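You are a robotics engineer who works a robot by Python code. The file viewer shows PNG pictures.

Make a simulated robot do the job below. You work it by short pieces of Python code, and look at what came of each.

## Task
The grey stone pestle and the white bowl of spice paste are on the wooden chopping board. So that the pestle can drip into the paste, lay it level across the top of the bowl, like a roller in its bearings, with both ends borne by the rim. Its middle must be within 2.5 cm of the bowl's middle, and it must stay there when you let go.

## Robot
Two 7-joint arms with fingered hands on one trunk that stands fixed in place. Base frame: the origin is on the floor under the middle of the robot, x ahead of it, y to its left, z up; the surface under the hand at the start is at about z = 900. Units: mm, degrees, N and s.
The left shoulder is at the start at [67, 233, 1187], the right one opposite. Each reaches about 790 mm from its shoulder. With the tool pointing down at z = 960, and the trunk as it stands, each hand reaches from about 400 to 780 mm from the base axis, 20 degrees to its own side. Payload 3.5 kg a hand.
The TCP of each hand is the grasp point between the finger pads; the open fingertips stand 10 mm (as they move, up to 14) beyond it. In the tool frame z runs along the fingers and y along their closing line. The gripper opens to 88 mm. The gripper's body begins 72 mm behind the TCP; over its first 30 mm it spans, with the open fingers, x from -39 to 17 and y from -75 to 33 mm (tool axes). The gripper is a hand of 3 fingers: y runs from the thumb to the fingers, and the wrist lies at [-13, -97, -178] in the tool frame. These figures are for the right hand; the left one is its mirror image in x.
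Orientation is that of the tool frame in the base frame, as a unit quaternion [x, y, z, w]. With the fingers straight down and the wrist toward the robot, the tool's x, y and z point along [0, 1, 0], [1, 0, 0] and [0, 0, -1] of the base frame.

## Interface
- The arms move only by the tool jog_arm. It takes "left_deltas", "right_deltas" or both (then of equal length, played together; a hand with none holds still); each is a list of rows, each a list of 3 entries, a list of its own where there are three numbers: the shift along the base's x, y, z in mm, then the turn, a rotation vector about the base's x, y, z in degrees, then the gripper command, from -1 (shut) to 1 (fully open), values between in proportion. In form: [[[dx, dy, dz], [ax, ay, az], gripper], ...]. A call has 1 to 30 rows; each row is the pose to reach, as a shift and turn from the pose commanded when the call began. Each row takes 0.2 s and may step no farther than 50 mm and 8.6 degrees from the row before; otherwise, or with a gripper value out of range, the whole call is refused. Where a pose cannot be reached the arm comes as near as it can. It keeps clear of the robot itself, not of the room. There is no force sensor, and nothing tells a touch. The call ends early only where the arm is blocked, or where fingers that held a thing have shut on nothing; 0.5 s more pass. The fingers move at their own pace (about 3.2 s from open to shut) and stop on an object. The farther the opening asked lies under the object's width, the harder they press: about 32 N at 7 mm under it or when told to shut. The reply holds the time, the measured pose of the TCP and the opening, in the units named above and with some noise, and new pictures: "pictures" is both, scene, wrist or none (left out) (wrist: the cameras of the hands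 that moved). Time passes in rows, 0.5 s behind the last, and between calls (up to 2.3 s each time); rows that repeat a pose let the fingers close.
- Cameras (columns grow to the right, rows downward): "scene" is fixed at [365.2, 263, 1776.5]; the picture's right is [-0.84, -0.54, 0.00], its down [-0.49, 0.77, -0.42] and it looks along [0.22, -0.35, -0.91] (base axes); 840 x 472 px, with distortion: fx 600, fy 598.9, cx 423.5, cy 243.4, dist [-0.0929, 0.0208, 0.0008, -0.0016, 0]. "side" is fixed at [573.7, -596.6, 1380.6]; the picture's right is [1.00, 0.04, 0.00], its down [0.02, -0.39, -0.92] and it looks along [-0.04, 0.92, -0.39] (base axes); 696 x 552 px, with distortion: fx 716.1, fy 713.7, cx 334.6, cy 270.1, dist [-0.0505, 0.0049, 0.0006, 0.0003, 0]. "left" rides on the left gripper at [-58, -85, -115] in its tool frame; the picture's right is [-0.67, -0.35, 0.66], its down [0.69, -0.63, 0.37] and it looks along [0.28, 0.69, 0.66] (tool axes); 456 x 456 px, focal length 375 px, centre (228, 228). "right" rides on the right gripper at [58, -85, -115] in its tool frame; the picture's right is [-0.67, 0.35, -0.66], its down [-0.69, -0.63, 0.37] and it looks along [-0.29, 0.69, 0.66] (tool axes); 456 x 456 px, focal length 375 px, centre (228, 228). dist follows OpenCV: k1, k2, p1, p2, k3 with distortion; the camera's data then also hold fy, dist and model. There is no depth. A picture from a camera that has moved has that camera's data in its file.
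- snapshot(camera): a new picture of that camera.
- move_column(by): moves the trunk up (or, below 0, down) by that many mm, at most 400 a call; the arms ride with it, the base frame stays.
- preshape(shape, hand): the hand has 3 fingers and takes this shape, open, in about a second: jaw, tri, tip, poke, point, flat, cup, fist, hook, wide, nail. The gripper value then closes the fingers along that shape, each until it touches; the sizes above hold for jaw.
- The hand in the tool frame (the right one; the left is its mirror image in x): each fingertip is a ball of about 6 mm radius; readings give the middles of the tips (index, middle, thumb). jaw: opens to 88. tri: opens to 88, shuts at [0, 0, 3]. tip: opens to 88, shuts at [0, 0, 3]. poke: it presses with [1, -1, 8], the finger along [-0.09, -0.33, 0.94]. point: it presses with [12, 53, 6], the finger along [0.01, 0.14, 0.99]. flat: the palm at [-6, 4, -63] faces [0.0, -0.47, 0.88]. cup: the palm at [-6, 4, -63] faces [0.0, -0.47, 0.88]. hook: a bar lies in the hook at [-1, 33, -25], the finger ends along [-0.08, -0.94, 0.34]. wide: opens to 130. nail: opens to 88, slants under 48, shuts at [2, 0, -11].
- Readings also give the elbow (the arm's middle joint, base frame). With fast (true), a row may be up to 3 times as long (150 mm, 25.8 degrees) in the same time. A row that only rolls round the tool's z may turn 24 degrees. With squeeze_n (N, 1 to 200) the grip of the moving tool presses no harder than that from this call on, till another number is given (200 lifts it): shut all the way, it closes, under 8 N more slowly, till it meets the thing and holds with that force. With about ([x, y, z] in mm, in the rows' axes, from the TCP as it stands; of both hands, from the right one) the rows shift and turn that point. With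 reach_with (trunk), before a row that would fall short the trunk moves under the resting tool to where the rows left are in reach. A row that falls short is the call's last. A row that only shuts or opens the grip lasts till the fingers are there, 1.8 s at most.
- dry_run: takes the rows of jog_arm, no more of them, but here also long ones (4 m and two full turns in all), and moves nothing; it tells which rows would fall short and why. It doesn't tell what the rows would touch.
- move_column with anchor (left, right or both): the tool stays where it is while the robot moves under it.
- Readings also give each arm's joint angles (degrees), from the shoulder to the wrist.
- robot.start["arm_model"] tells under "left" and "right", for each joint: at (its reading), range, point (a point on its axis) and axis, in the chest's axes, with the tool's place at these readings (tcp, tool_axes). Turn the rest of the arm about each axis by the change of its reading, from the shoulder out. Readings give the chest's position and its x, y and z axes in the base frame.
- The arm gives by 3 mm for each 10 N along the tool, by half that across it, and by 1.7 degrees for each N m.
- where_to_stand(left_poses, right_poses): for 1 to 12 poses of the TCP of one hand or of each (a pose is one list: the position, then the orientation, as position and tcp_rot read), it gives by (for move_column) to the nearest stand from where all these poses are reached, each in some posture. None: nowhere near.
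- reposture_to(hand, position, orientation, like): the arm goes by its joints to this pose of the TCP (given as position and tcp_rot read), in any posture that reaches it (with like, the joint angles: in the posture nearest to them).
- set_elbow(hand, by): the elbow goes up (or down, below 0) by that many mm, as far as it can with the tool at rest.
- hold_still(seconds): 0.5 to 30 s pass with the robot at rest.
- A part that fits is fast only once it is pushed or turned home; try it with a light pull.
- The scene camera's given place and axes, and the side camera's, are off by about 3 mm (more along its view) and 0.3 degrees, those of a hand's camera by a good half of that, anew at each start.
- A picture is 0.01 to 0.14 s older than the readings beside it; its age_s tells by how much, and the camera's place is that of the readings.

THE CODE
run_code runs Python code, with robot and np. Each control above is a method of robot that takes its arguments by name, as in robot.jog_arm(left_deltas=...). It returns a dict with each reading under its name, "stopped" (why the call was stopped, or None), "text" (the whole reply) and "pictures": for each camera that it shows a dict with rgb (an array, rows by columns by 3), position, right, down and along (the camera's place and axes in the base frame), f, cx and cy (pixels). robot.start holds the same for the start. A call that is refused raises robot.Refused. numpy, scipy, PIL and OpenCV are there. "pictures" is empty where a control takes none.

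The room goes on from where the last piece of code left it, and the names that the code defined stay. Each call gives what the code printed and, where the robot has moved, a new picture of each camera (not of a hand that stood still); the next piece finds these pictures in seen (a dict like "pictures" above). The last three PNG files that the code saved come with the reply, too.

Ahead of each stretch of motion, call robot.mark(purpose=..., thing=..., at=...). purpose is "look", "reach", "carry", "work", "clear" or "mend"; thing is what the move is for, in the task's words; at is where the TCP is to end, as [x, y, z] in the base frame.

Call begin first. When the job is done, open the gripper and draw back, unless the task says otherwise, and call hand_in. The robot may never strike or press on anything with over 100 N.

Request:
begin()

```text
The code runs in /workdir/runs/start0.
t: 0.0
left_position: [408.8, 199.9, 1210.1]
left_tcp_rot: [0.707, 0.707, -0.001, 0.0]
left_gripper_width: 87.6
left_shape: jaw
left_fingertips: [[-5.2, 48.7, 2.6], [8.8, 50.0, 2.3], [0.1, -49.8, -0.1]]
left_joint angles: [104.2, 82.5, -53.2, 126.5, 129.4, -114.6, 107.7]
left_elbow: [219.2, 470.1, 1301.3]
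right_position: [396.1, -85.7, 1151.4]
right_tcp_rot: [0.707, 0.708, -0.001, -0.001]
right_gripper_width: 87.7
right_shape: jaw
right_fingertips: [[5.0, 48.9, 1.9], [-9.5, 50.6, 2.9], [-0.4, -49.7, 1.0]]
right_joint angles: [115.9, 62.7, -71.5, 130.2, 119.5, -109.2, 129.1]
right_elbow: [288.7, -387.3, 1328.6]
trunk travel left (down, up): [-246.0, 209.0]
chest position: [7.9, 0.9, 1168.7]
chest axes: [[0.9929, -0.0001, -0.1188], [0.0, 1.0, -0.0004], [0.1188, 0.0004, 0.9929]]
at 0 s; pictures: scene, right, left, side
```

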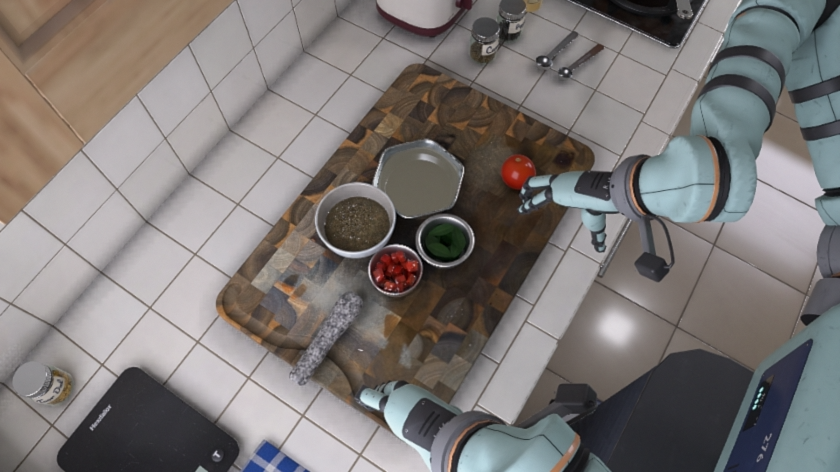

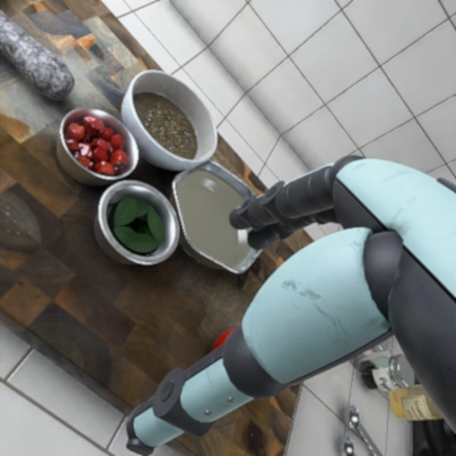

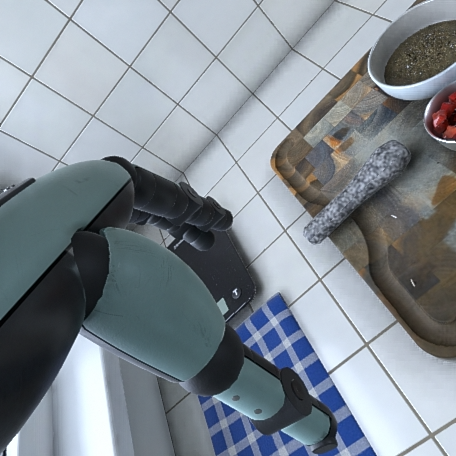

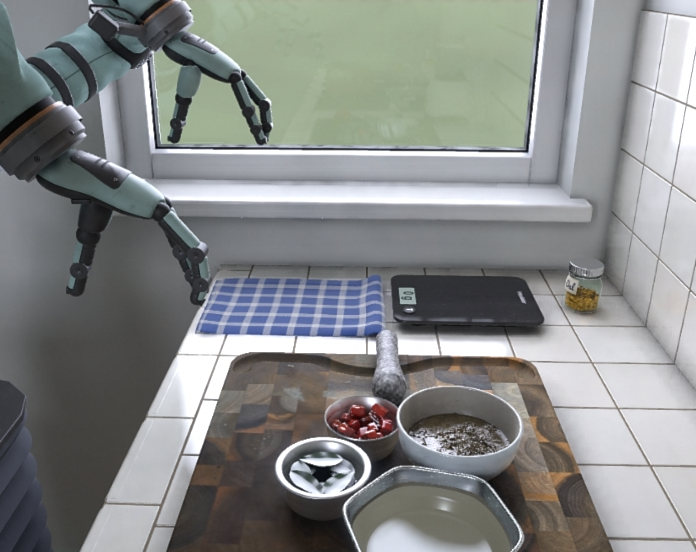

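```python
import cv2, json
from PIL import Image
S=robot.start
print(S.keys())
for k,p in S['pictures'].items():
    print(k,{a:(b if a!='rgb' else b.shape) for a,b in p.items()})
print(S['arm_model'])
def crop(p,box,name,s=4):
    im=Image.fromarray(p['rgb'].astype(np.uint8)).crop(box)
    im=im.resize((im.width*s,im.height*s),Image.BICUBIC); im.save(name)
P=S['pictures']
crop(P['scene'],(260,160,460,400),'a.png',4)
crop(P['side'],(340,310,540,500),'b.png',5)
crop(P['left'],(276,0,456,260),'c.png',4)
```

```text
dict_keys(['stopped', 'text', 't', 'left_position', 'left_tcp_rot', 'left_gripper_width', 'left_shape', 'left_fingertips', 'left_joint angles', 'left_elbow', 'right_position', 'right_tcp_rot', 'right_gripper_width', 'right_shape', 'right_fingertips', 'right_joint angles', 'right_elbow', 'trunk travel left (down, up)', 'chest position', 'chest axes', 'pictures', 'arm_model'])
scene {'position': array([ 365.2,  263. , 1776.5]), 'right': array([-0.8422, -0.5391,  0.    ]), 'down': array([-0.49  ,  0.7655, -0.4171]), 'along': array([ 0.2249, -0.3513, -0.9089]), 'f': 600.0, 'cx': 423.5, 'cy': 243.4, 'fy': 598.9, 'dist': array([-0.0929,  0.0208,  0.0008, -0.0016,  0.    ]), 'model': 'radial', 'age_s': 0.084, 'rgb': (472, 840, 3)}
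right {'position': array([ 308.7,  -29.3, 1266.1]), 'right': array([ 0.3522, -0.6679,  0.6556]), 'down': array([-0.6278, -0.6882, -0.3638]), 'along': array([ 0.6941, -0.2835, -0.6617]), 'f': 375.4, 'cx': 228.0, 'cy': 228.0, 'age_s': 0.026, 'rgb': (456, 456, 3)}
left {'position': array([ 323. ,  141.3, 1325.3]), 'right': array([-0.3489, -0.672 , -0.6533]), 'down': array([-0.6307,  0.684 , -0.3667]), 'along': array([ 0.6932,  0.284 , -0.6624]), 'f': 375.4, 'cx': 228.0, 'cy': 228.0, 'age_s': 0.019, 'rgb': (456, 456, 3)}
side {'position': array([ 573.7, -596.6, 1380.6]), 'right': array([0.9992, 0.0405, 0.    ]), 'down': array([ 0.0159, -0.3911, -0.9202]), 'along': array([-0.0373,  0.9195, -0.3914]), 'f': 716.1, 'cx': 334.6, 'cy': 270.1, 'fy': 713.7, 'dist': array([-0.0505,  0.0049,  0.0006,  0.0003,  0.    ]), 'model': 'radial', 'age_s': 0.067, 'rgb': (552, 696, 3)}
{'left': {'at': [104.18, 82.45, -53.21, 126.52, 129.43, -114.6, 107.66], 'range': [[-66.0, 170.0], [-23.0, 147.0], [-147.0, 147.0], [2.0, 144.0], [-164.0, 164.0], [-164.0, 164.0], [-172.0, 172.0]], 'point': [[36.8, 172.5, 1.0], [56.0, 232.5, 24.8], [92.6, 308.2, 58.0], [194.0, 468.9, 153.6], [231.9, 393.4, 199.0], [272.0, 211.4, 254.5], [310.2, 211.4, 214.9]], 'axis': [[0.0008, -0.9552, -0.2959], [-0.2475, -0.2869, 0.9254], [-0.4047, -0.8372, -0.3678], [0.7254, -0.049, -0.6866], [-0.2067, 0.9359, -0.2852], [-0.9415, 0.2618, -0.2124], [-0.6937, 0.0, 0.7202]], 'slides': [False, False, False, False, False, False, False], 'tcp': [389.7, 198.7, 89.6], 'tool_axes': [[-0.0008, 1.0, -0.0008], [0.9927, 0.0009, 0.1206], [0.1206, -0.0007, -0.9927]]}, 'right': {'at': [115.95, 62.72, -71.49, 130.21, 119.54, -109.16, 129.06], 'range': [[-66.0, 170.0], [-23.0, 147.0], [-147.0, 147.0], [2.0, 144.0], [-164.0, 164.0], [-164.0, 164.0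], [-172.0, 172.0]], 'point': [[36.8, -173.5, 0.9], [54.7, -232.5, 28.2], [111.4, -285.9, 73.9], [257.5, -387.2, 190.8], [275.7, -294.0, 204.0], [266.4, -100.1, 194.1], [304.5, -100.0, 154.5]], 'axis': [[-0.0007, -0.9555, 0.2951], [0.4398, -0.2653, -0.858], [0.6286, -0.5913, 0.5051], [-0.6207, 0.0099, 0.784], [-0.048, 0.9976, -0.0506], [0.8305, 0.5468, 0.106], [0.6936, 0.0009, -0.7204]], 'slides': [False, False, False, False, False, False, False], 'tcp': [383.9, -87.2, 29.3], 'tool_axes': [[-0.0014, 1.0, 0.0], [0.9927, 0.0014, 0.1204], [0.1204, 0.0001, -0.9927]]}}
at 0 s; pictures: a.png, b.png, c.png
```

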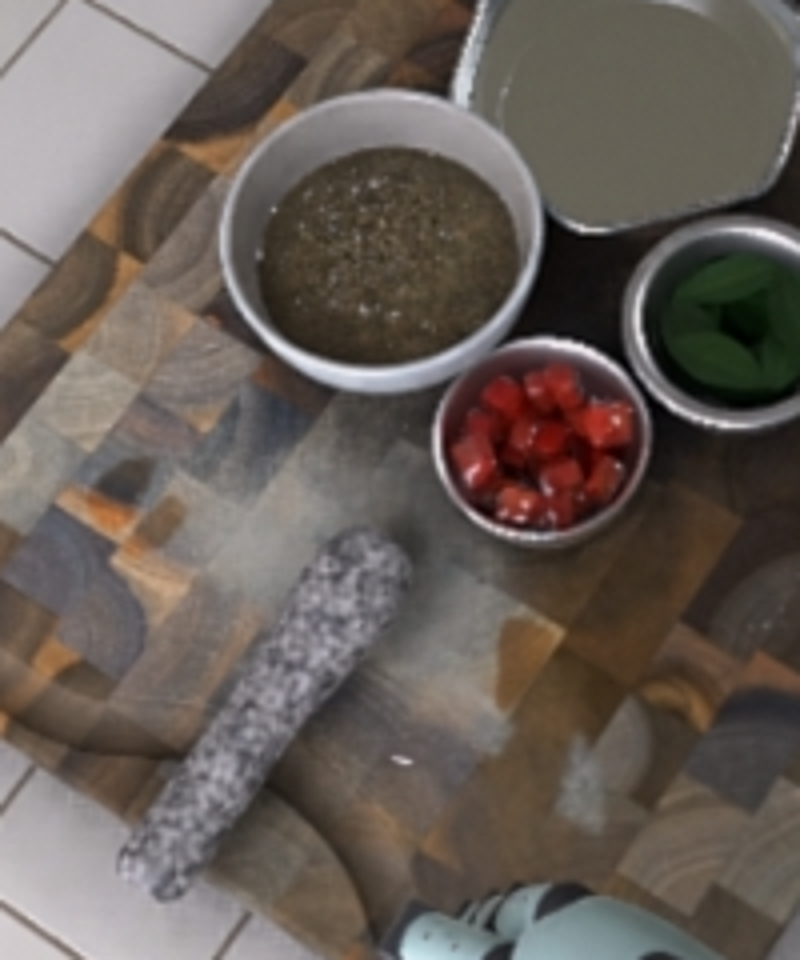

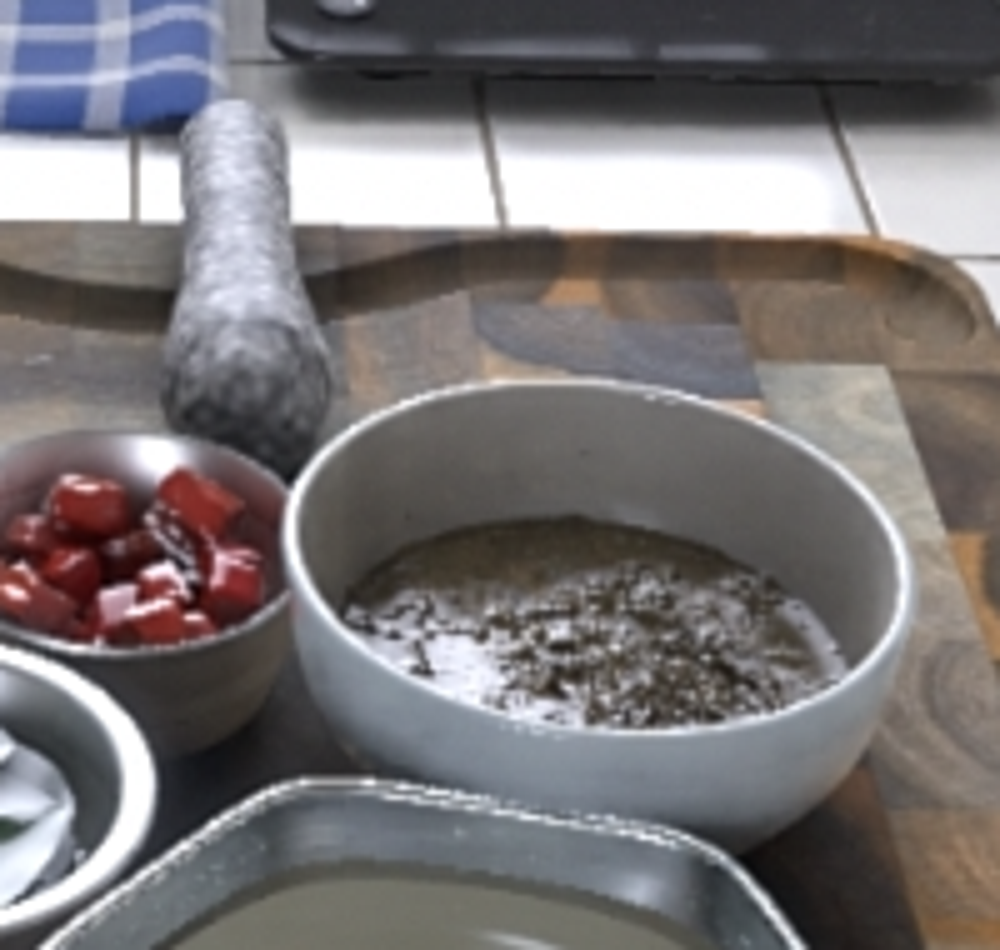

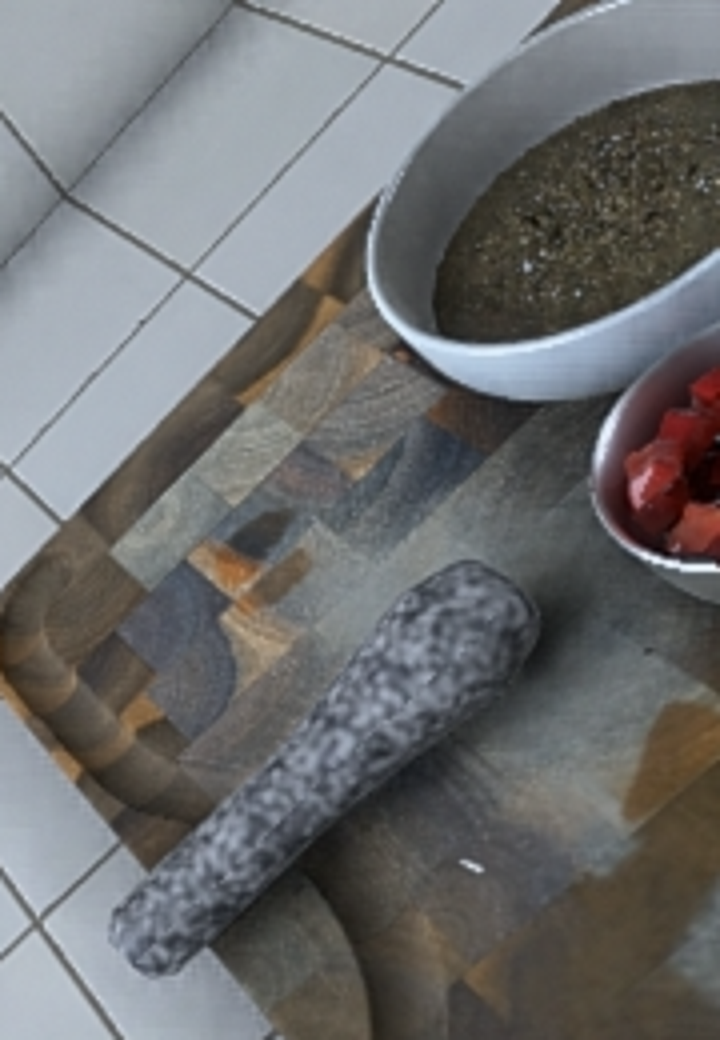

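```python
from scipy.optimize import least_squares
from scipy.spatial.transform import Rotation as Rot
def camR(p): 
    R=np.array([p['right'],p['down'],p['along']],float)
    u,s,vt=np.linalg.svd(R); return u@vt
def camK(p): return np.array([[p['f'],0,p['cx']],[0,p.get('fy',p['f']),p['cy']],[0,0,1.]])
def camD(p): return np.array(p.get('dist',np.zeros(5)),float)
def proj(p,X):
    X=np.atleast_2d(np.array(X,float))
    Xc=(X-p['position'])@camR(p).T
    return cv2.projectPoints(Xc,np.zeros(3),np.zeros(3),camK(p),camD(p))[0].reshape(-1,2)
def ray(p,uv):
    n=cv2.undistortPoints(np.array(uv,float).reshape(-1,1,2),camK(p),camD(p)).reshape(-1,2)
    d=np.c_[n,np.ones(len(n))]@camR(p)
    return d/np.linalg.norm(d,axis=1,keepdims=True)
def atz(p,uv,z):
    d=ray(p,uv); t=(z-p['position'][2])/d[:,2]
    return p['position']+d*t[:,None]
def tri(obs):
    A=np.zeros((3,3));b=np.zeros(3)
    for p,uv in obs:
        d=ray(p,uv)[0];M=np.eye(3)-np.outer(d,d);A+=M;b+=M@p['position']
    X=np.linalg.solve(A,b)
    return X,[np.round(proj(p,X)[0]-uv,1) for p,uv in obs]
def un(pts,box,s): return (np.array(pts,float)+.5)/s-.5+np.array(box[:2])
crop(P['right'],(0,0,240,200),'d.png',4)
rim={'scene':un([(385,92),(300,115),(240,175),(224,240),(245,305),(300,355),(375,374),(450,356),(510,305),(539,230),(520,165),(460,110)],(260,160),4),
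'side':un([(290,530),(320,455),(400,408),(540,383),(680,398),(800,445),(880,515),(907,590),(870,665),(780,715),(640,735),(500,715),(380,665),(315,600)],(340,310),5),
'left':un([(600,8),(500,60),(420,155),(375,260),(400,325),(480,351),(580,332),(680,285)],(276,0),4)}
def res(x):
    r=[]
    for k,uv in rim.items():
        X=atz(P[k],uv,x[2]); r+=list(np.hypot(X[:,0]-x[0],X[:,1]-x[1])-x[3])
    return r
f=least_squares(res,[650,0,980,55]);print(f.x,np.round(f.fun,1))
# pestle ends
print(tri([(P['scene'],un((148,882),(260,160),4)),(P['left'],un((135,955),(276,0),4))]))
print(tri([(P['scene'],un((365,572),(260,160),4)),(P['left'],un((478,622),(276,0),4)),(P['side'],un((247,385),(340,310),5))]))
# board points
print(tri([(P['scene'],un((401,760),(260,160),4)),(P['left'],un((471,866),(276,0),4))]))
print(tri([(P['scene'],un((57,497),(260,160),4)),(P['left'],un((189,556),(276,0),4))]))
```

```text
[668.72973706 -24.71971173 985.46736013  57.82020214] [ 1.4  2.2  2.2  1.6  0.5  0.3  0.6 -0.2 -1.2 -0.4 -1.1 -0.2  0.4  1.1
  0.2 -0.3 -0.4 -0.6 -0.9 -0.4 -0.5 -0.7 -0.6 -0.4  0.5 -0.1  0.3  1.5
 -4.  -1.6 -0.2  0.1 -0.1  1.1]
(array([606.54670327, 214.14111843, 941.91423424]), [array([-0.1,  1.1]), array([ 0.3, -1.1])])
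(array([605.45064539,  79.95990262, 952.12544582]), [array([1. , 0.1]), array([-2.7, -0.6]), array([-0.8,  1.2])])
(array([561.99459612, 126.62264793, 924.60575431]), [array([-0.1,  0.2]), array([ 0.1, -0.3])])
(array([730.36190641, 114.55346619, 926.24423763]), [array([-0.1,  0.3]), array([ 0.2, -0.4])])
at 0 s; pictures: d.png
```

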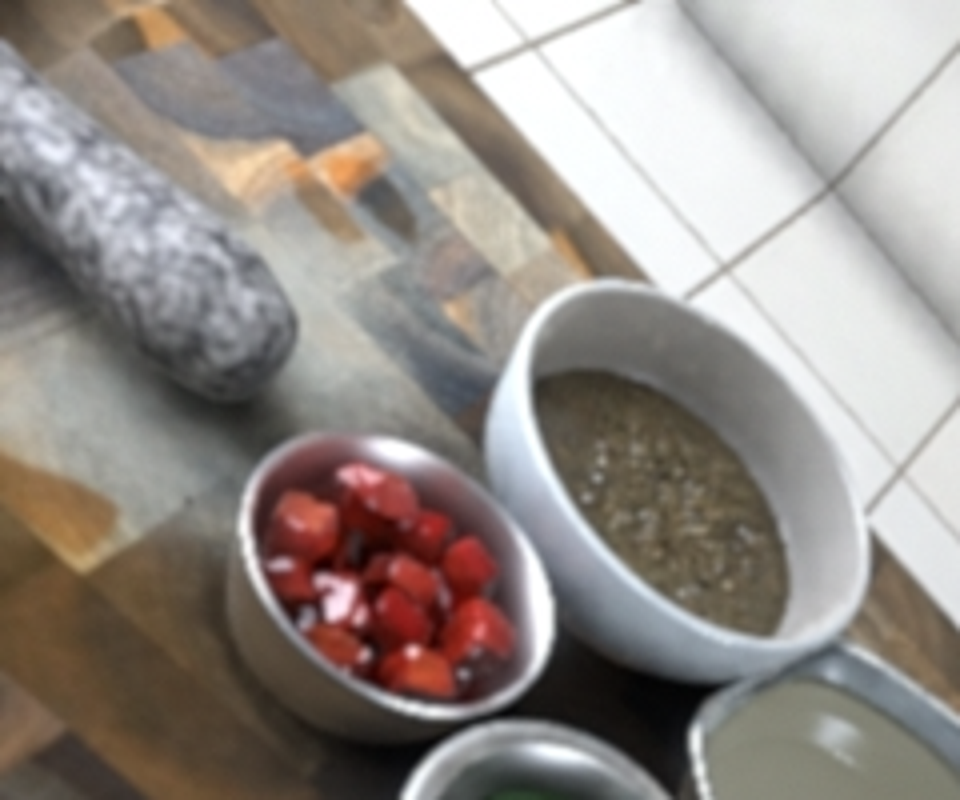

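```python
crop(P['scene'],(275,280,375,395),'a.png',8)
crop(P['left'],(295,130,420,255),'b.png',8)
crop(P['side'],(360,320,420,415),'c.png',10)
```

```text
at 0 s; pictures: a.png, b.png, c.png
```

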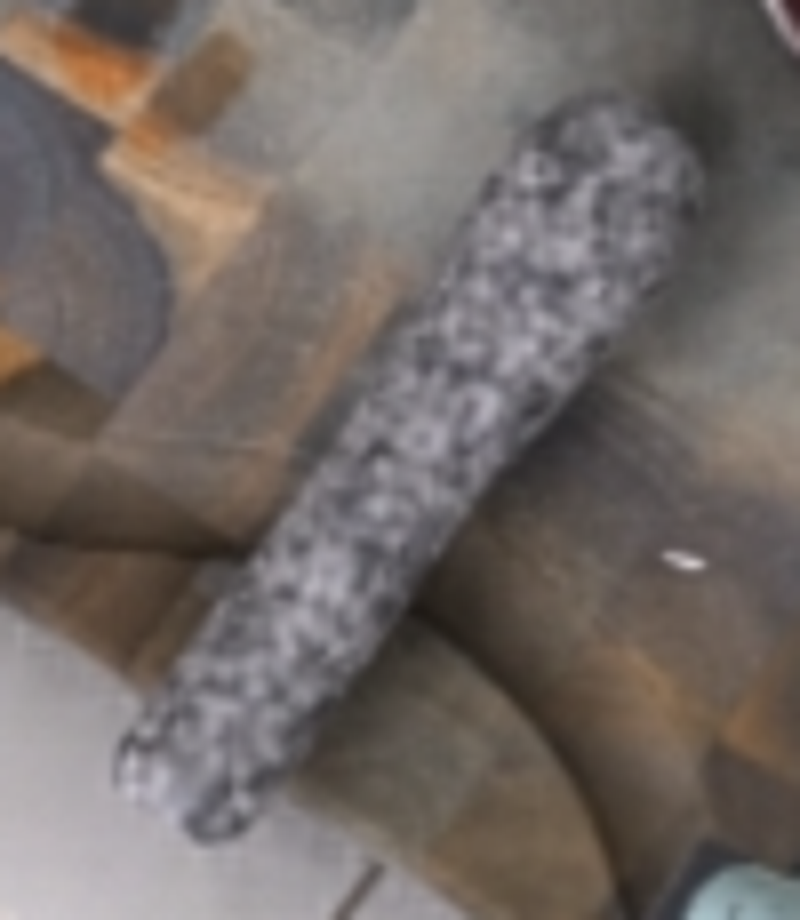

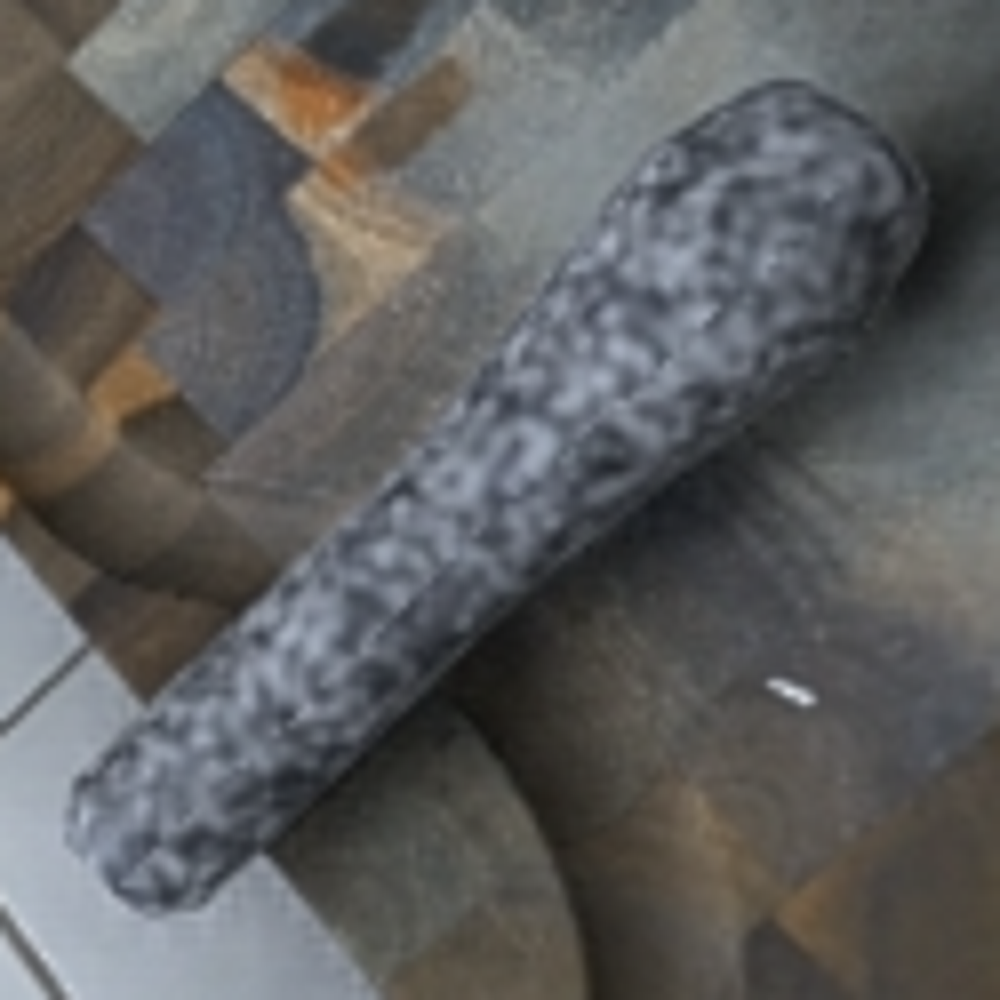

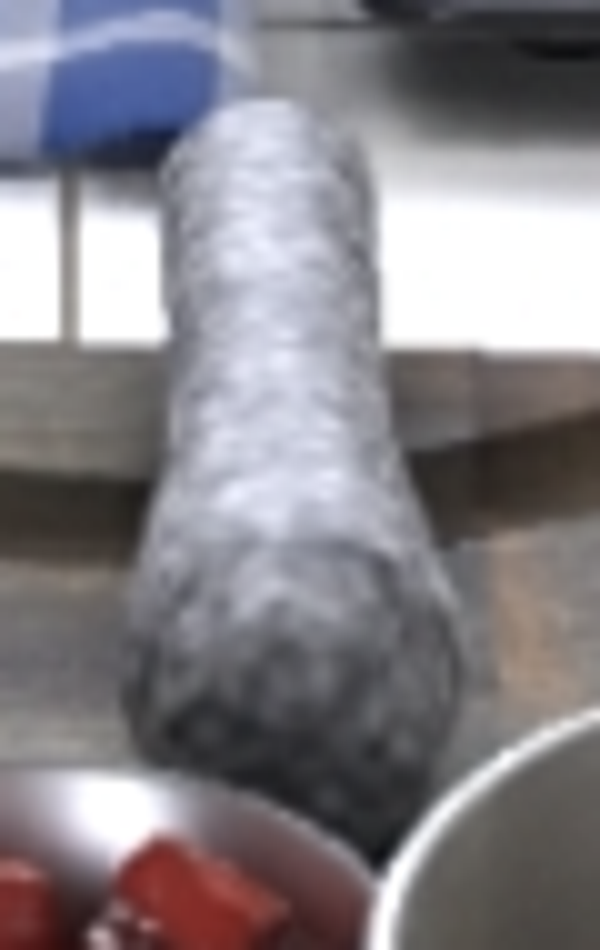

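```python
sil={'scene':un([(145,700),(200,630),(250,560),(300,490),(350,410),(400,330),(450,255),(490,180),(530,135),(690,230),(655,290),(600,360),(540,435),(480,495),(425,575),(370,655),(310,735),(280,780)],(275,280),8),
'left':un([(140,715),(200,655),(280,580),(350,515),(420,445),(480,375),(540,295),(600,215),(650,150),(860,335),(780,390),(700,455),(620,515),(540,580),(450,670),(370,745),(280,835)],(295,130),8),
'side':un([(162,200),(166,290),(168,400),(158,480),(135,570),(122,660),(376,200),(380,290),(388,400),(412,480),(445,570),(464,660)],(360,320),10),
'right':un([(20,60),(80,120),(150,180),(220,232),(265,265),(10,200),(60,260),(110,325),(160,375)],(0,0),4)}
ks=np.array([70,90,110,130,150,180,215])
def sr(p,uv,A,u):
    d=ray(p,uv);n=np.cross(d,u);n/=np.linalg.norm(n,axis=1,keepdims=True)
    dist=(p['position']-A)@n.T
    m=np.cross(d,n); s=((p['position']-A)@m.T)/(m@u)
    return s,dist
def res(x,show=False):
    A=np.array([x[0],0,x[1]]);u=np.array([x[2],1,x[3]]);u/=np.linalg.norm(u);r=[]
    for k,uv in sil.items():
        s,d=sr(P[k],uv,A,u); r+=list(abs(d)-np.interp(s,ks,x[4:]))
        if show: print(k,np.round(np.c_[s,d],1).tolist())
    r+=list(0.1*np.diff(x[4:]))
    return r
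f=least_squares(res,[605,945,0,0,17,18,16,14,13,12,12]);print(np.round(f.x,3),np.round(f.fun,1));res(f.x,True)
x=f.x;A=np.array([x[0],0,x[1]]);u=np.array([x[2],1,x[3]]);u/=np.linalg.norm(u)
for s in (70,140,215): print(A+s*u)
print(sr(P['left'],un([(95,865),(865,125),(70,830),(150,912),(790,82),(925,200)],(295,130),8),A,u))
print(sr(P['scene'],un([(160,815),(650,115)],(275,280),8),A,u))
print(sr(P['right'],un([(280,370)],(0,0),4),A,u))
rim['right']=un([(600,285),(540,320),(520,400),(550,490),(620,575),(700,628),(780,647),(840,620),(865,550),(840,460),(780,375),(690,308)],(0,0),4)
rim['left']=rim['left'][[0,1,3,4,5,6,7]]
def res2(x):
    r=[]
    for k,uv in rim.items():
        X=atz(P[k],uv,x[2]); r+=list(np.hypot(X[:,0]-x[0],X[:,1]-x[1])-x[3])
    return r
f2=least_squares(res2,[650,0,980,55]);print(f2.x,np.round(f2.fun,1))
print(tri([(P['scene'],un((57,497),(260,160),4)),(P['left'],un((189,556),(276,0),4)),(P['right'],un((366,132),(0,0),4))]))
print(tri([(P['scene'],un((563,634),(260,160),4)),(P['right'],un((82,573),(0,0),4))]))
```

```text
[ 6.06422e+02  9.54400e+02  6.00000e-03 -6.20000e-02  1.56160e+01
  1.93140e+01  1.66660e+01  1.41360e+01  1.33850e+01  1.35490e+01
  1.37270e+01] [ 1.2  0.5  0.6  0.7  1.4  1.3 -0.2 -0.2 -0.  -1.3 -2.1 -0.8  0.3 -1.3
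 -0.7 -0.6 -1.3 -1.1 -0.2 -0.2 -0.6 -1.1 -1.6 -1.5 -1.2 -1.   0.1  2.
  0.3  0.9  0.9  0.5  1.1  0.8  1.   0.5  0.4  0.5  1.3  1.5  0.3 -0.7
 -1.  -1.   0.4  0.4 -0.2  1.6  0.6 -0.   0.1  1.6 -2.1 -1.   0.1  0.2
  0.4 -0.3 -0.3 -0.1  0.   0. ]
scene [[201.7, 14.8], [186.5, 14.1], [171.6, 14.1], [156.7, 14.1], [140.2, 15.2], [123.5, 16.2], [107.4, 16.8], [92.2, 18.8], [81.4, 17.7], [78.8, -16.0], [91.4, -17.0], [107.5, -16.2], [124.6, -15.1], [139.4, -12.5], [156.4, -12.7], [173.3, -12.9], [190.5, -12.3], [199.8, -12.6]]
left [[196.0, 13.4], [182.9, 13.4], [166.4, 12.8], [152.3, 12.3], [138.0, 12.3], [124.9, 13.3], [111.0, 15.3], [97.4, 17.3], [86.4, 18.8], [86.4, -20.6], [98.9, -18.4], [112.6, -17.2], [126.2, -15.5], [140.6, -14.2], [158.9, -14.6], [175.1, -14.3], [194.5, -14.7]]
side [[211.7, -14.2], [185.3, -13.9], [154.9, -13.9], [133.9, -15.3], [111.3, -18.0], [89.8, -19.6], [208.9, 13.0], [182.8, 12.5], [152.5, 12.4], [131.3, 14.4], [108.2, 17.3], [86.7, 18.5]]
right [[156.0, 15.0], [138.0, 14.5], [118.0, 15.6], [98.7, 18.3], [86.0, 20.1], [136.8, -11.8], [119.9, -14.4], [101.8, -17.9], [85.8, -18.7]]
[606.87108055  69.86647637 950.10231143]
[607.31991749 139.73295274 945.80416939]
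[607.8008142  214.58989171 941.1990172 ]
(array([218.10484389,  65.39936799, 216.84604946, 217.32483414,
        67.56600506,  67.66970609]), array([  1.86935376,  -0.14270501,   8.49147541,  -9.30484173,
        11.50230107, -13.37443356]))
(array([216.26847843,  65.71406342]), array([1.03957872, 2.05382915]))
(array([66.87808912]), array([3.17823932]))
[669.36758261 -24.34212768 986.067473    58.22251235] [ 0.6  1.   0.9  0.3 -0.5 -0.3  0.4  0.  -0.8 -0.1 -1.  -0.6  0.7  0.7
 -0.8 -2.  -2.4 -2.5 -2.4 -1.4 -0.8 -0.4  0.2  0.6  1.4  0.6 -1.  -0.1
 -2.9 -1.   0.   0.3  1.8  3.3  1.1  0.9  0.6 -0.8 -1.6 -1.2 -1.   1.2
  2.3  3.2  3.2]
(array([724.64543087, 116.66647342, 934.46685854]), [array([0.7, 1.4]), array([-1.6, -0.4]), array([1.4, 1.6])])
(array([537.4353765 ,  56.66972999, 930.78090383]), [array([0.1, 0.3]), array([0.6, 0. ])])
at 0 s; pictures: none, as the robot has not moved
```

```python
ss=np.linspace(66,217,300); rr=np.interp(ss,[66,68,75,86,98,111,125,139,160,196,212,217],[4,12.5,16.5,19.3,17.9,16.3,14.6,13.4,13.3,13.6,13,9])
print('com',(ss*rr**2).sum()/(rr**2).sum(),'vol',np.pi*(rr**2).mean()*151/1e3)
cur=np.array(S['left_position'],float)
pts=[(607,132,1015),(607,132,947),(610,125,1020),(669,-35,1025),(669,-35,1003),(660,-20,1100)]
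r=robot.dry_run(left_deltas=[[list(np.array(p)-cur),[0,0,0],0.3] for p in pts]);print(r['text'])
```

```text
com 132.63920364084 vol 103.11510235581959
every row is in reach
left fingertips at the last pose, as now bent (base frame): [[708.0, -26.0, 1099.0], [709.0, -12.0, 1098.0], [609.0, -21.0, 1100.0]]
at 0 s; pictures: scene, side
```

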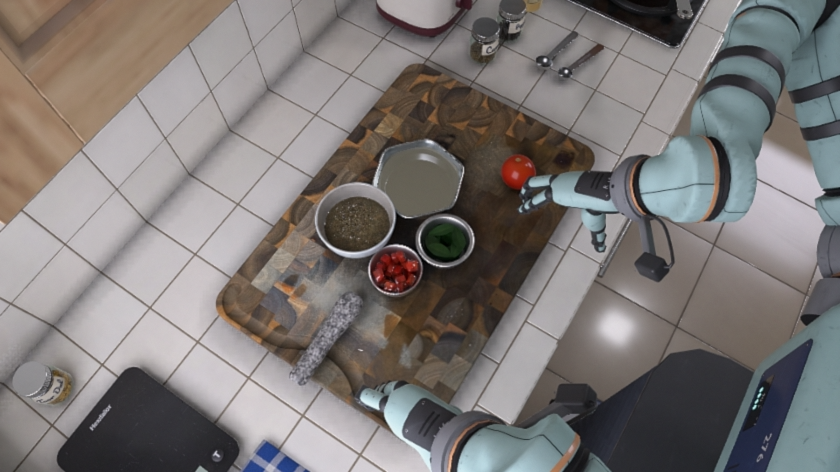

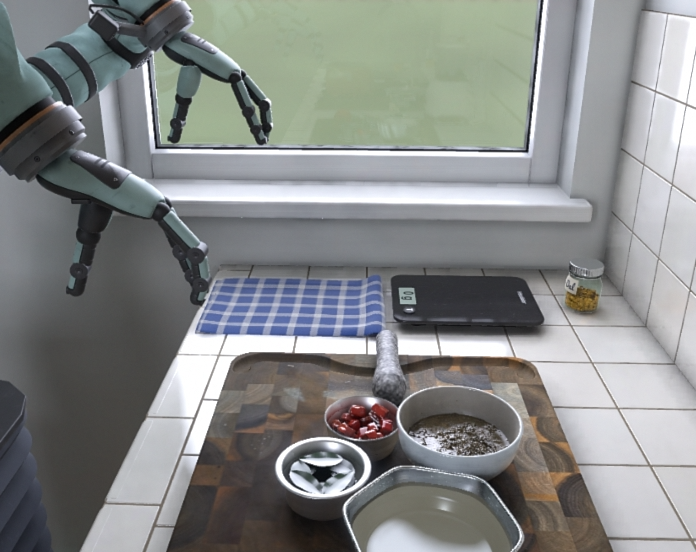

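```python
cmd=cur.copy()
def bez(ctrl,n):
    t=np.arange(1,n+1)/n; t=t*t*(3-2*t); out=[]
    for a in t:
        c=np.array(ctrl,float)
        while len(c)>1: c=c[:-1]*(1-a)+c[1:]*a
        out.append(c[0])
    return out
def go(ctrl,n,g,rot=(0,0,0),**kw):
    global cmd
    path=bez([cmd]+list(ctrl),n)
    rows=[[[float(v) for v in p-cmd],[float(v)*(i+1)/n for v in rot],float(g)] for i,p in enumerate(path)]
    r=robot.jog_arm(left_deltas=rows,**kw); cmd=np.array(path[-1]); print(r['text']); return r
robot.mark(purpose='reach',thing='grey stone pestle',at=[607,132,946])
r1=go([(607,132,1120),(607,132,1005)],14,0.35)
```

```text
t: 4.0
left_position: [606.1, 131.1, 1005.6]
left_tcp_rot: [0.707, 0.707, -0.001, 0.0]
left_gripper_width: 58.2
left_shape: jaw
left_fingertips: [[-5.7, 35.0, 4.3], [8.2, 34.6, 3.0], [0.2, -35.9, 1.8]]
left_joint angles: [80.0, 48.2, -60.1, 92.1, 80.9, -92.6, 88.4]
left_elbow: [335.0, 374.5, 1158.3]
right_position: [396.5, -86.2, 1151.0]
right_tcp_rot: [0.707, 0.708, -0.001, -0.001]
right_gripper_width: 87.9
right_shape: jaw
right_fingertips: [[5.0, 48.9, 1.9], [-9.5, 50.6, 2.9], [-0.4, -49.7, 1.0]]
right_joint angles: [116.0, 62.7, -71.5, 130.3, 119.6, -109.2, 129.1]
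right_elbow: [288.7, -387.3, 1328.6]
left joints allow a turn about the tool's z of: [110.0, -100.0]
trunk travel left (down, up): [-246.0, 209.0]
chest position: [9.7, -0.4, 1169.7]
chest axes: [[0.9929, 0.0, -0.1193], [0.0, 1.0, 0.0], [0.1193, 0.0, 0.9929]]
at 4 s; pictures: scene, left, side
```

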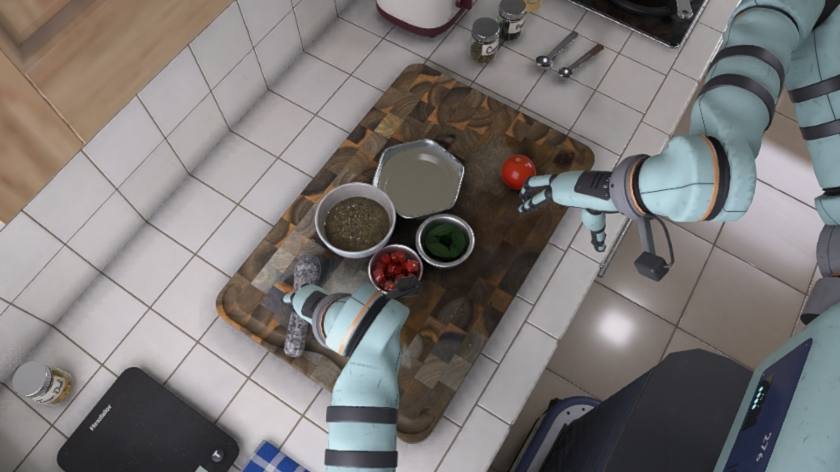

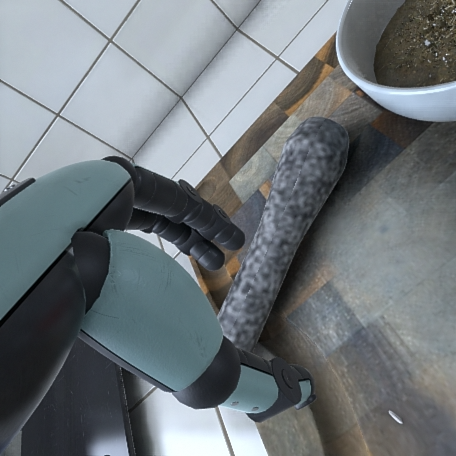

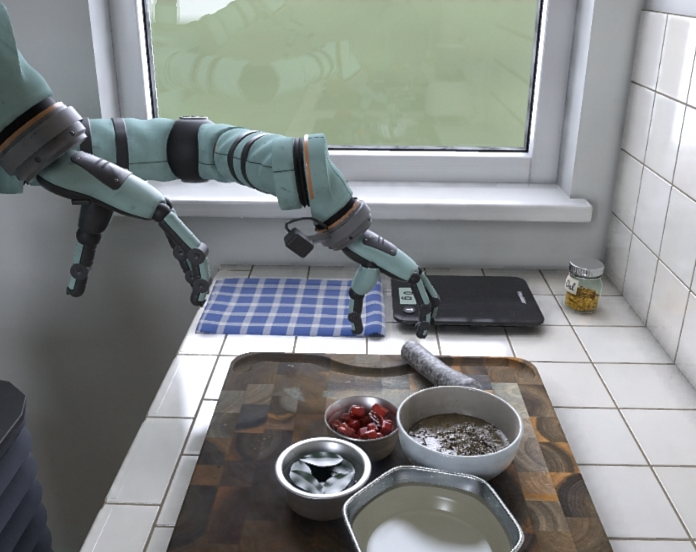

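```python
Q=dict(seen)
a=robot.snapshot(camera='left'); print(a['text']); 
b=robot.snapshot(camera='scene'); print(b.get('t'))
c=robot.snapshot(camera='right'); 
d=robot.snapshot(camera='side');
Q2={'left':a['pictures']['left'],'scene':b['pictures']['scene'],'right':c['pictures']['right'],'side':d['pictures']['side']}
print(np.abs(Q2['left']['rgb'].astype(float)-Q['left']['rgb'])[120:340,220:350].mean())
crop(Q2['left'],(200,100,370,370),'a.png',4)
crop(Q2['scene'],(265,240,345,370),'b.png',8)
im1=Image.fromarray(Q2['side']['rgb']).crop((390,325,500,400)).resize((880,600),Image.BICUBIC)
im2=Image.fromarray(Q2['right']['rgb']).crop((0,0,176,100)).resize((880,500),Image.BICUBIC)
im=Image.new('RGB',(880,1100));im.paste(im1,(0,0));im.paste(im2,(0,600));im.save('c.png')
```

```text
taken
None
10.352808857808858
at 4 s; pictures: a.png, b.png, c.png
```

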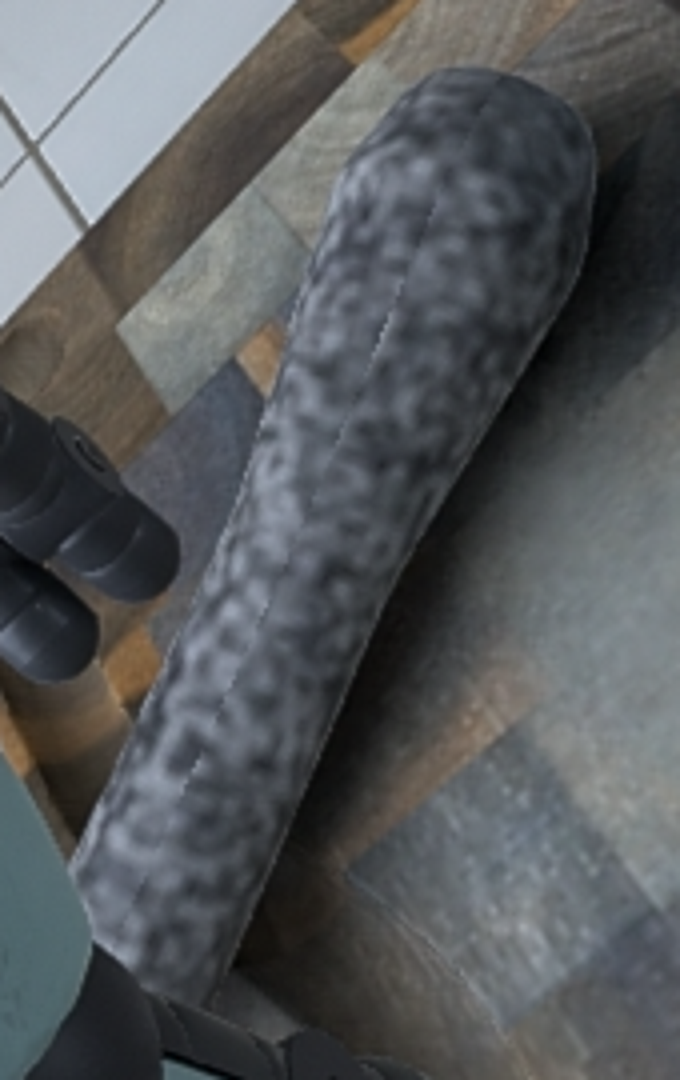

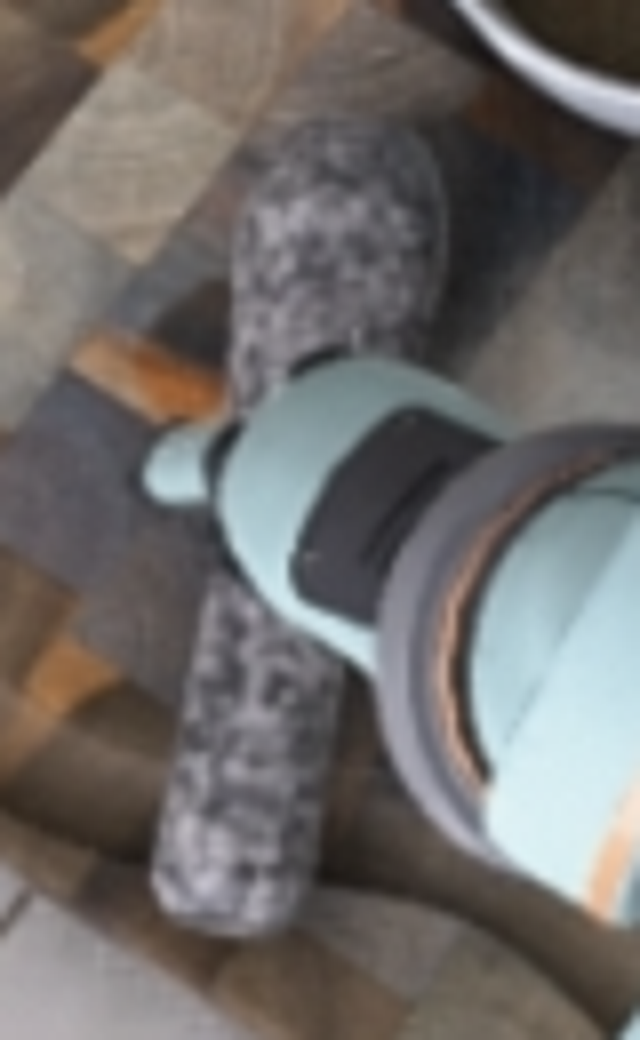

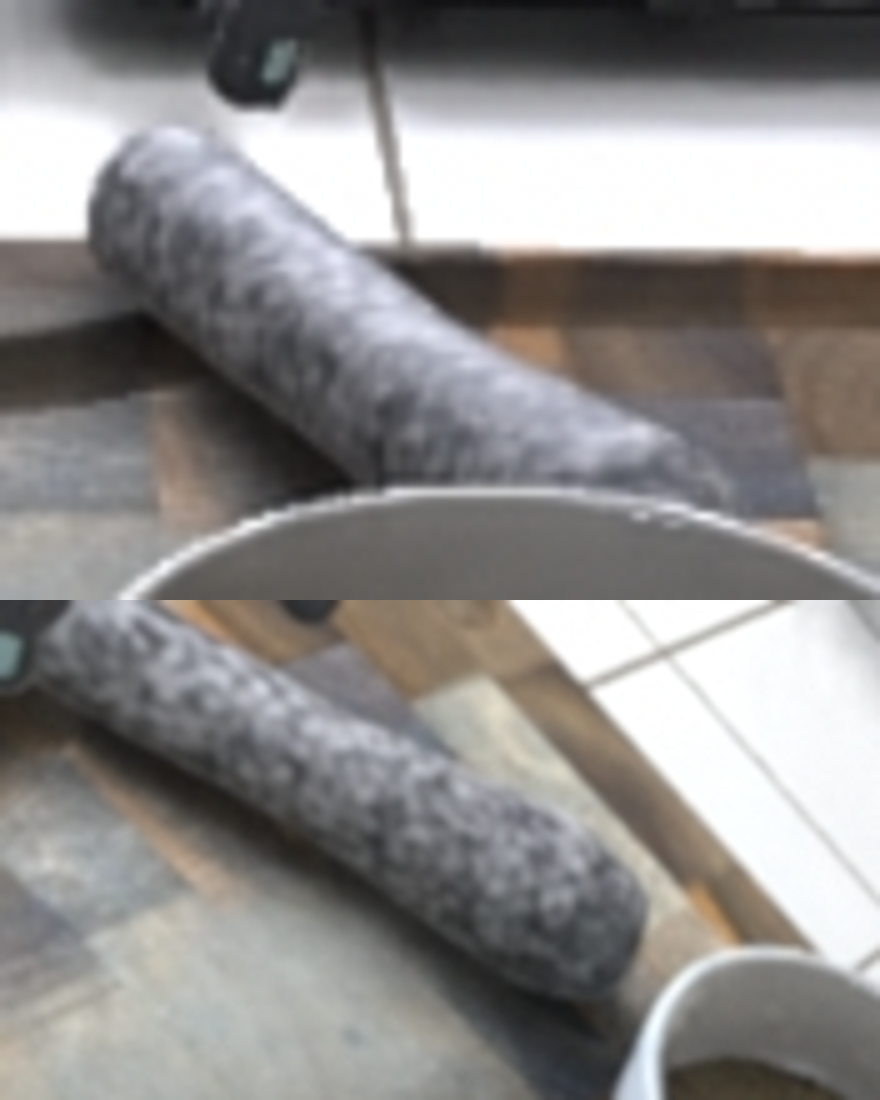

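```python
L3=robot.snapshot(camera='left')['pictures']['left']
L4=robot.snapshot(camera='left')['pictures']['left']
ims=[Q['left'],Q2['left'],L3,L4]
for p in ims: print(p['position'],p['along'],p['age_s'])
im=np.hstack([p['rgb'][100:370,210:360] for p in ims])
Image.fromarray(im).resize((im.shape[1]*3,im.shape[0]*3),Image.BICUBIC).save('a.png')
```

```text
[ 521.    71.6 1120.4] [ 0.6932  0.2833 -0.6627] 0.04
[ 521.    71.6 1120.4] [ 0.6932  0.2833 -0.6627] 0.04
[ 521.    71.6 1120.4] [ 0.6932  0.2833 -0.6627] 0.04
[ 521.    71.6 1120.4] [ 0.6932  0.2833 -0.6627] 0.04
at 4 s; pictures: a.png
```

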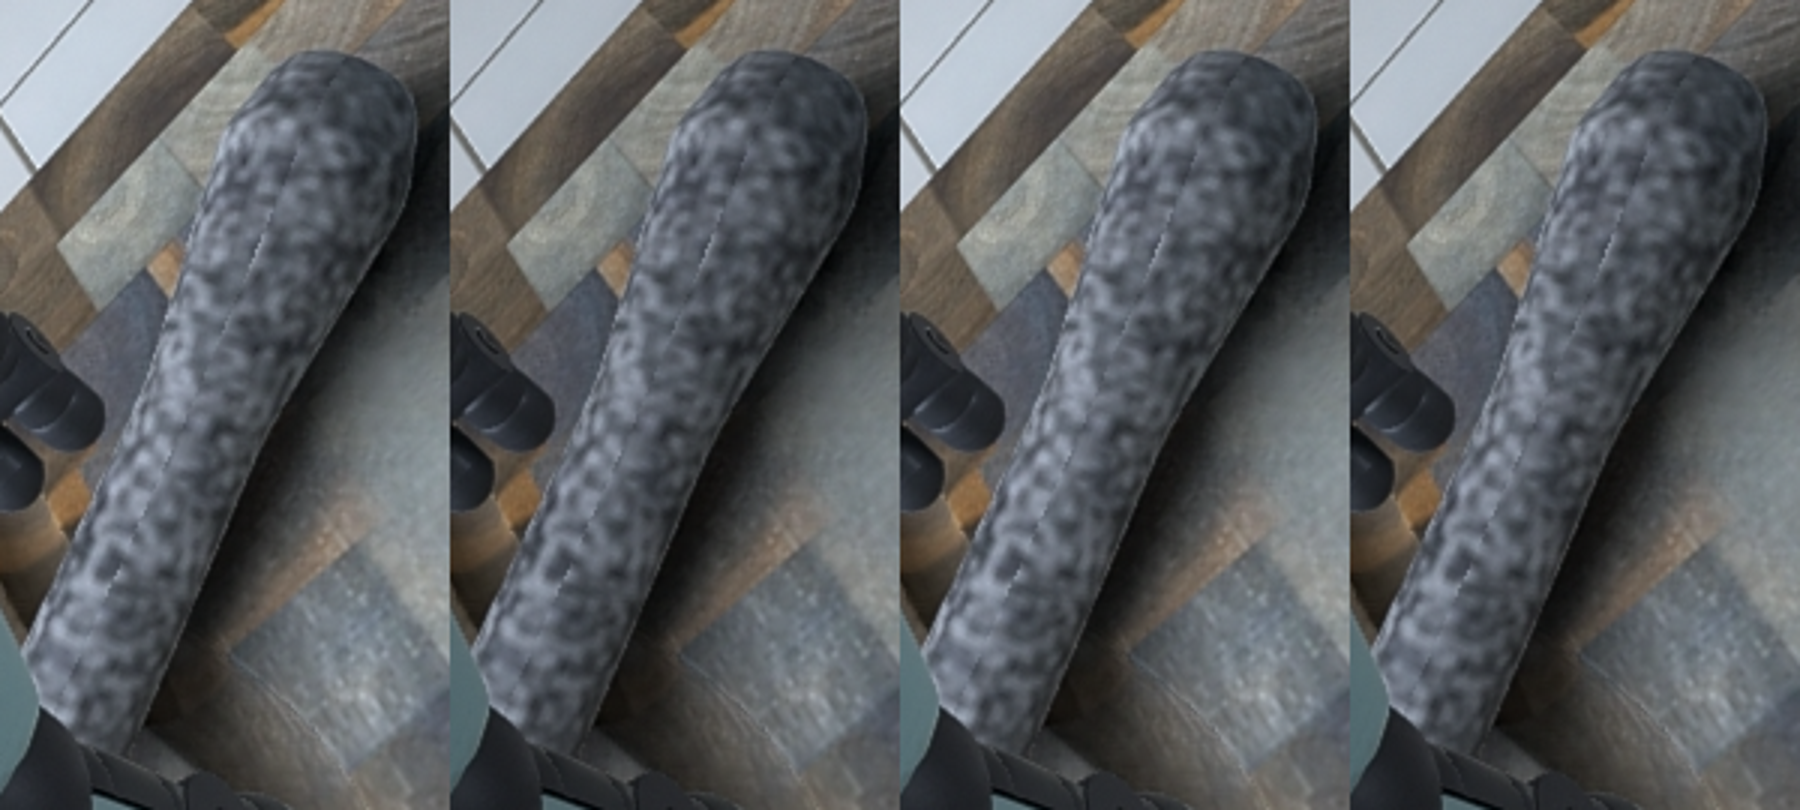

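```python
def ortho(p,z,x0=420,x1=800,y0=-220,y1=230,s=2):
    xs=np.arange(x0,x1,1/s);ys=np.arange(y1,y0,-1/s)
    X,Y=np.meshgrid(xs,ys);W=np.c_[X.ravel(),Y.ravel(),np.full(X.size,z)]
    uv=proj(p,W).reshape(X.shape+(2,)).astype(np.float32)
    dep=((W-p['position'])@p['along']).reshape(X.shape); uv[dep<20]=-10
    return cv2.remap(p['rgb'],uv[...,0],uv[...,1],cv2.INTER_CUBIC)
views={'scene':P['scene'],'side':P['side'],'left0':P['left'],'right':P['right'],'left1':Q2['left']}
O={k:ortho(p,929,y0=-60) for k,p in views.items()}
im=np.vstack([np.hstack([O['scene'],O['side']]),np.hstack([O['left0'],O['left1']]),np.hstack([O['right'],O['right']*0])])
Image.fromarray(im).save('a.png')
```

```text
at 4 s; pictures: a.png
```

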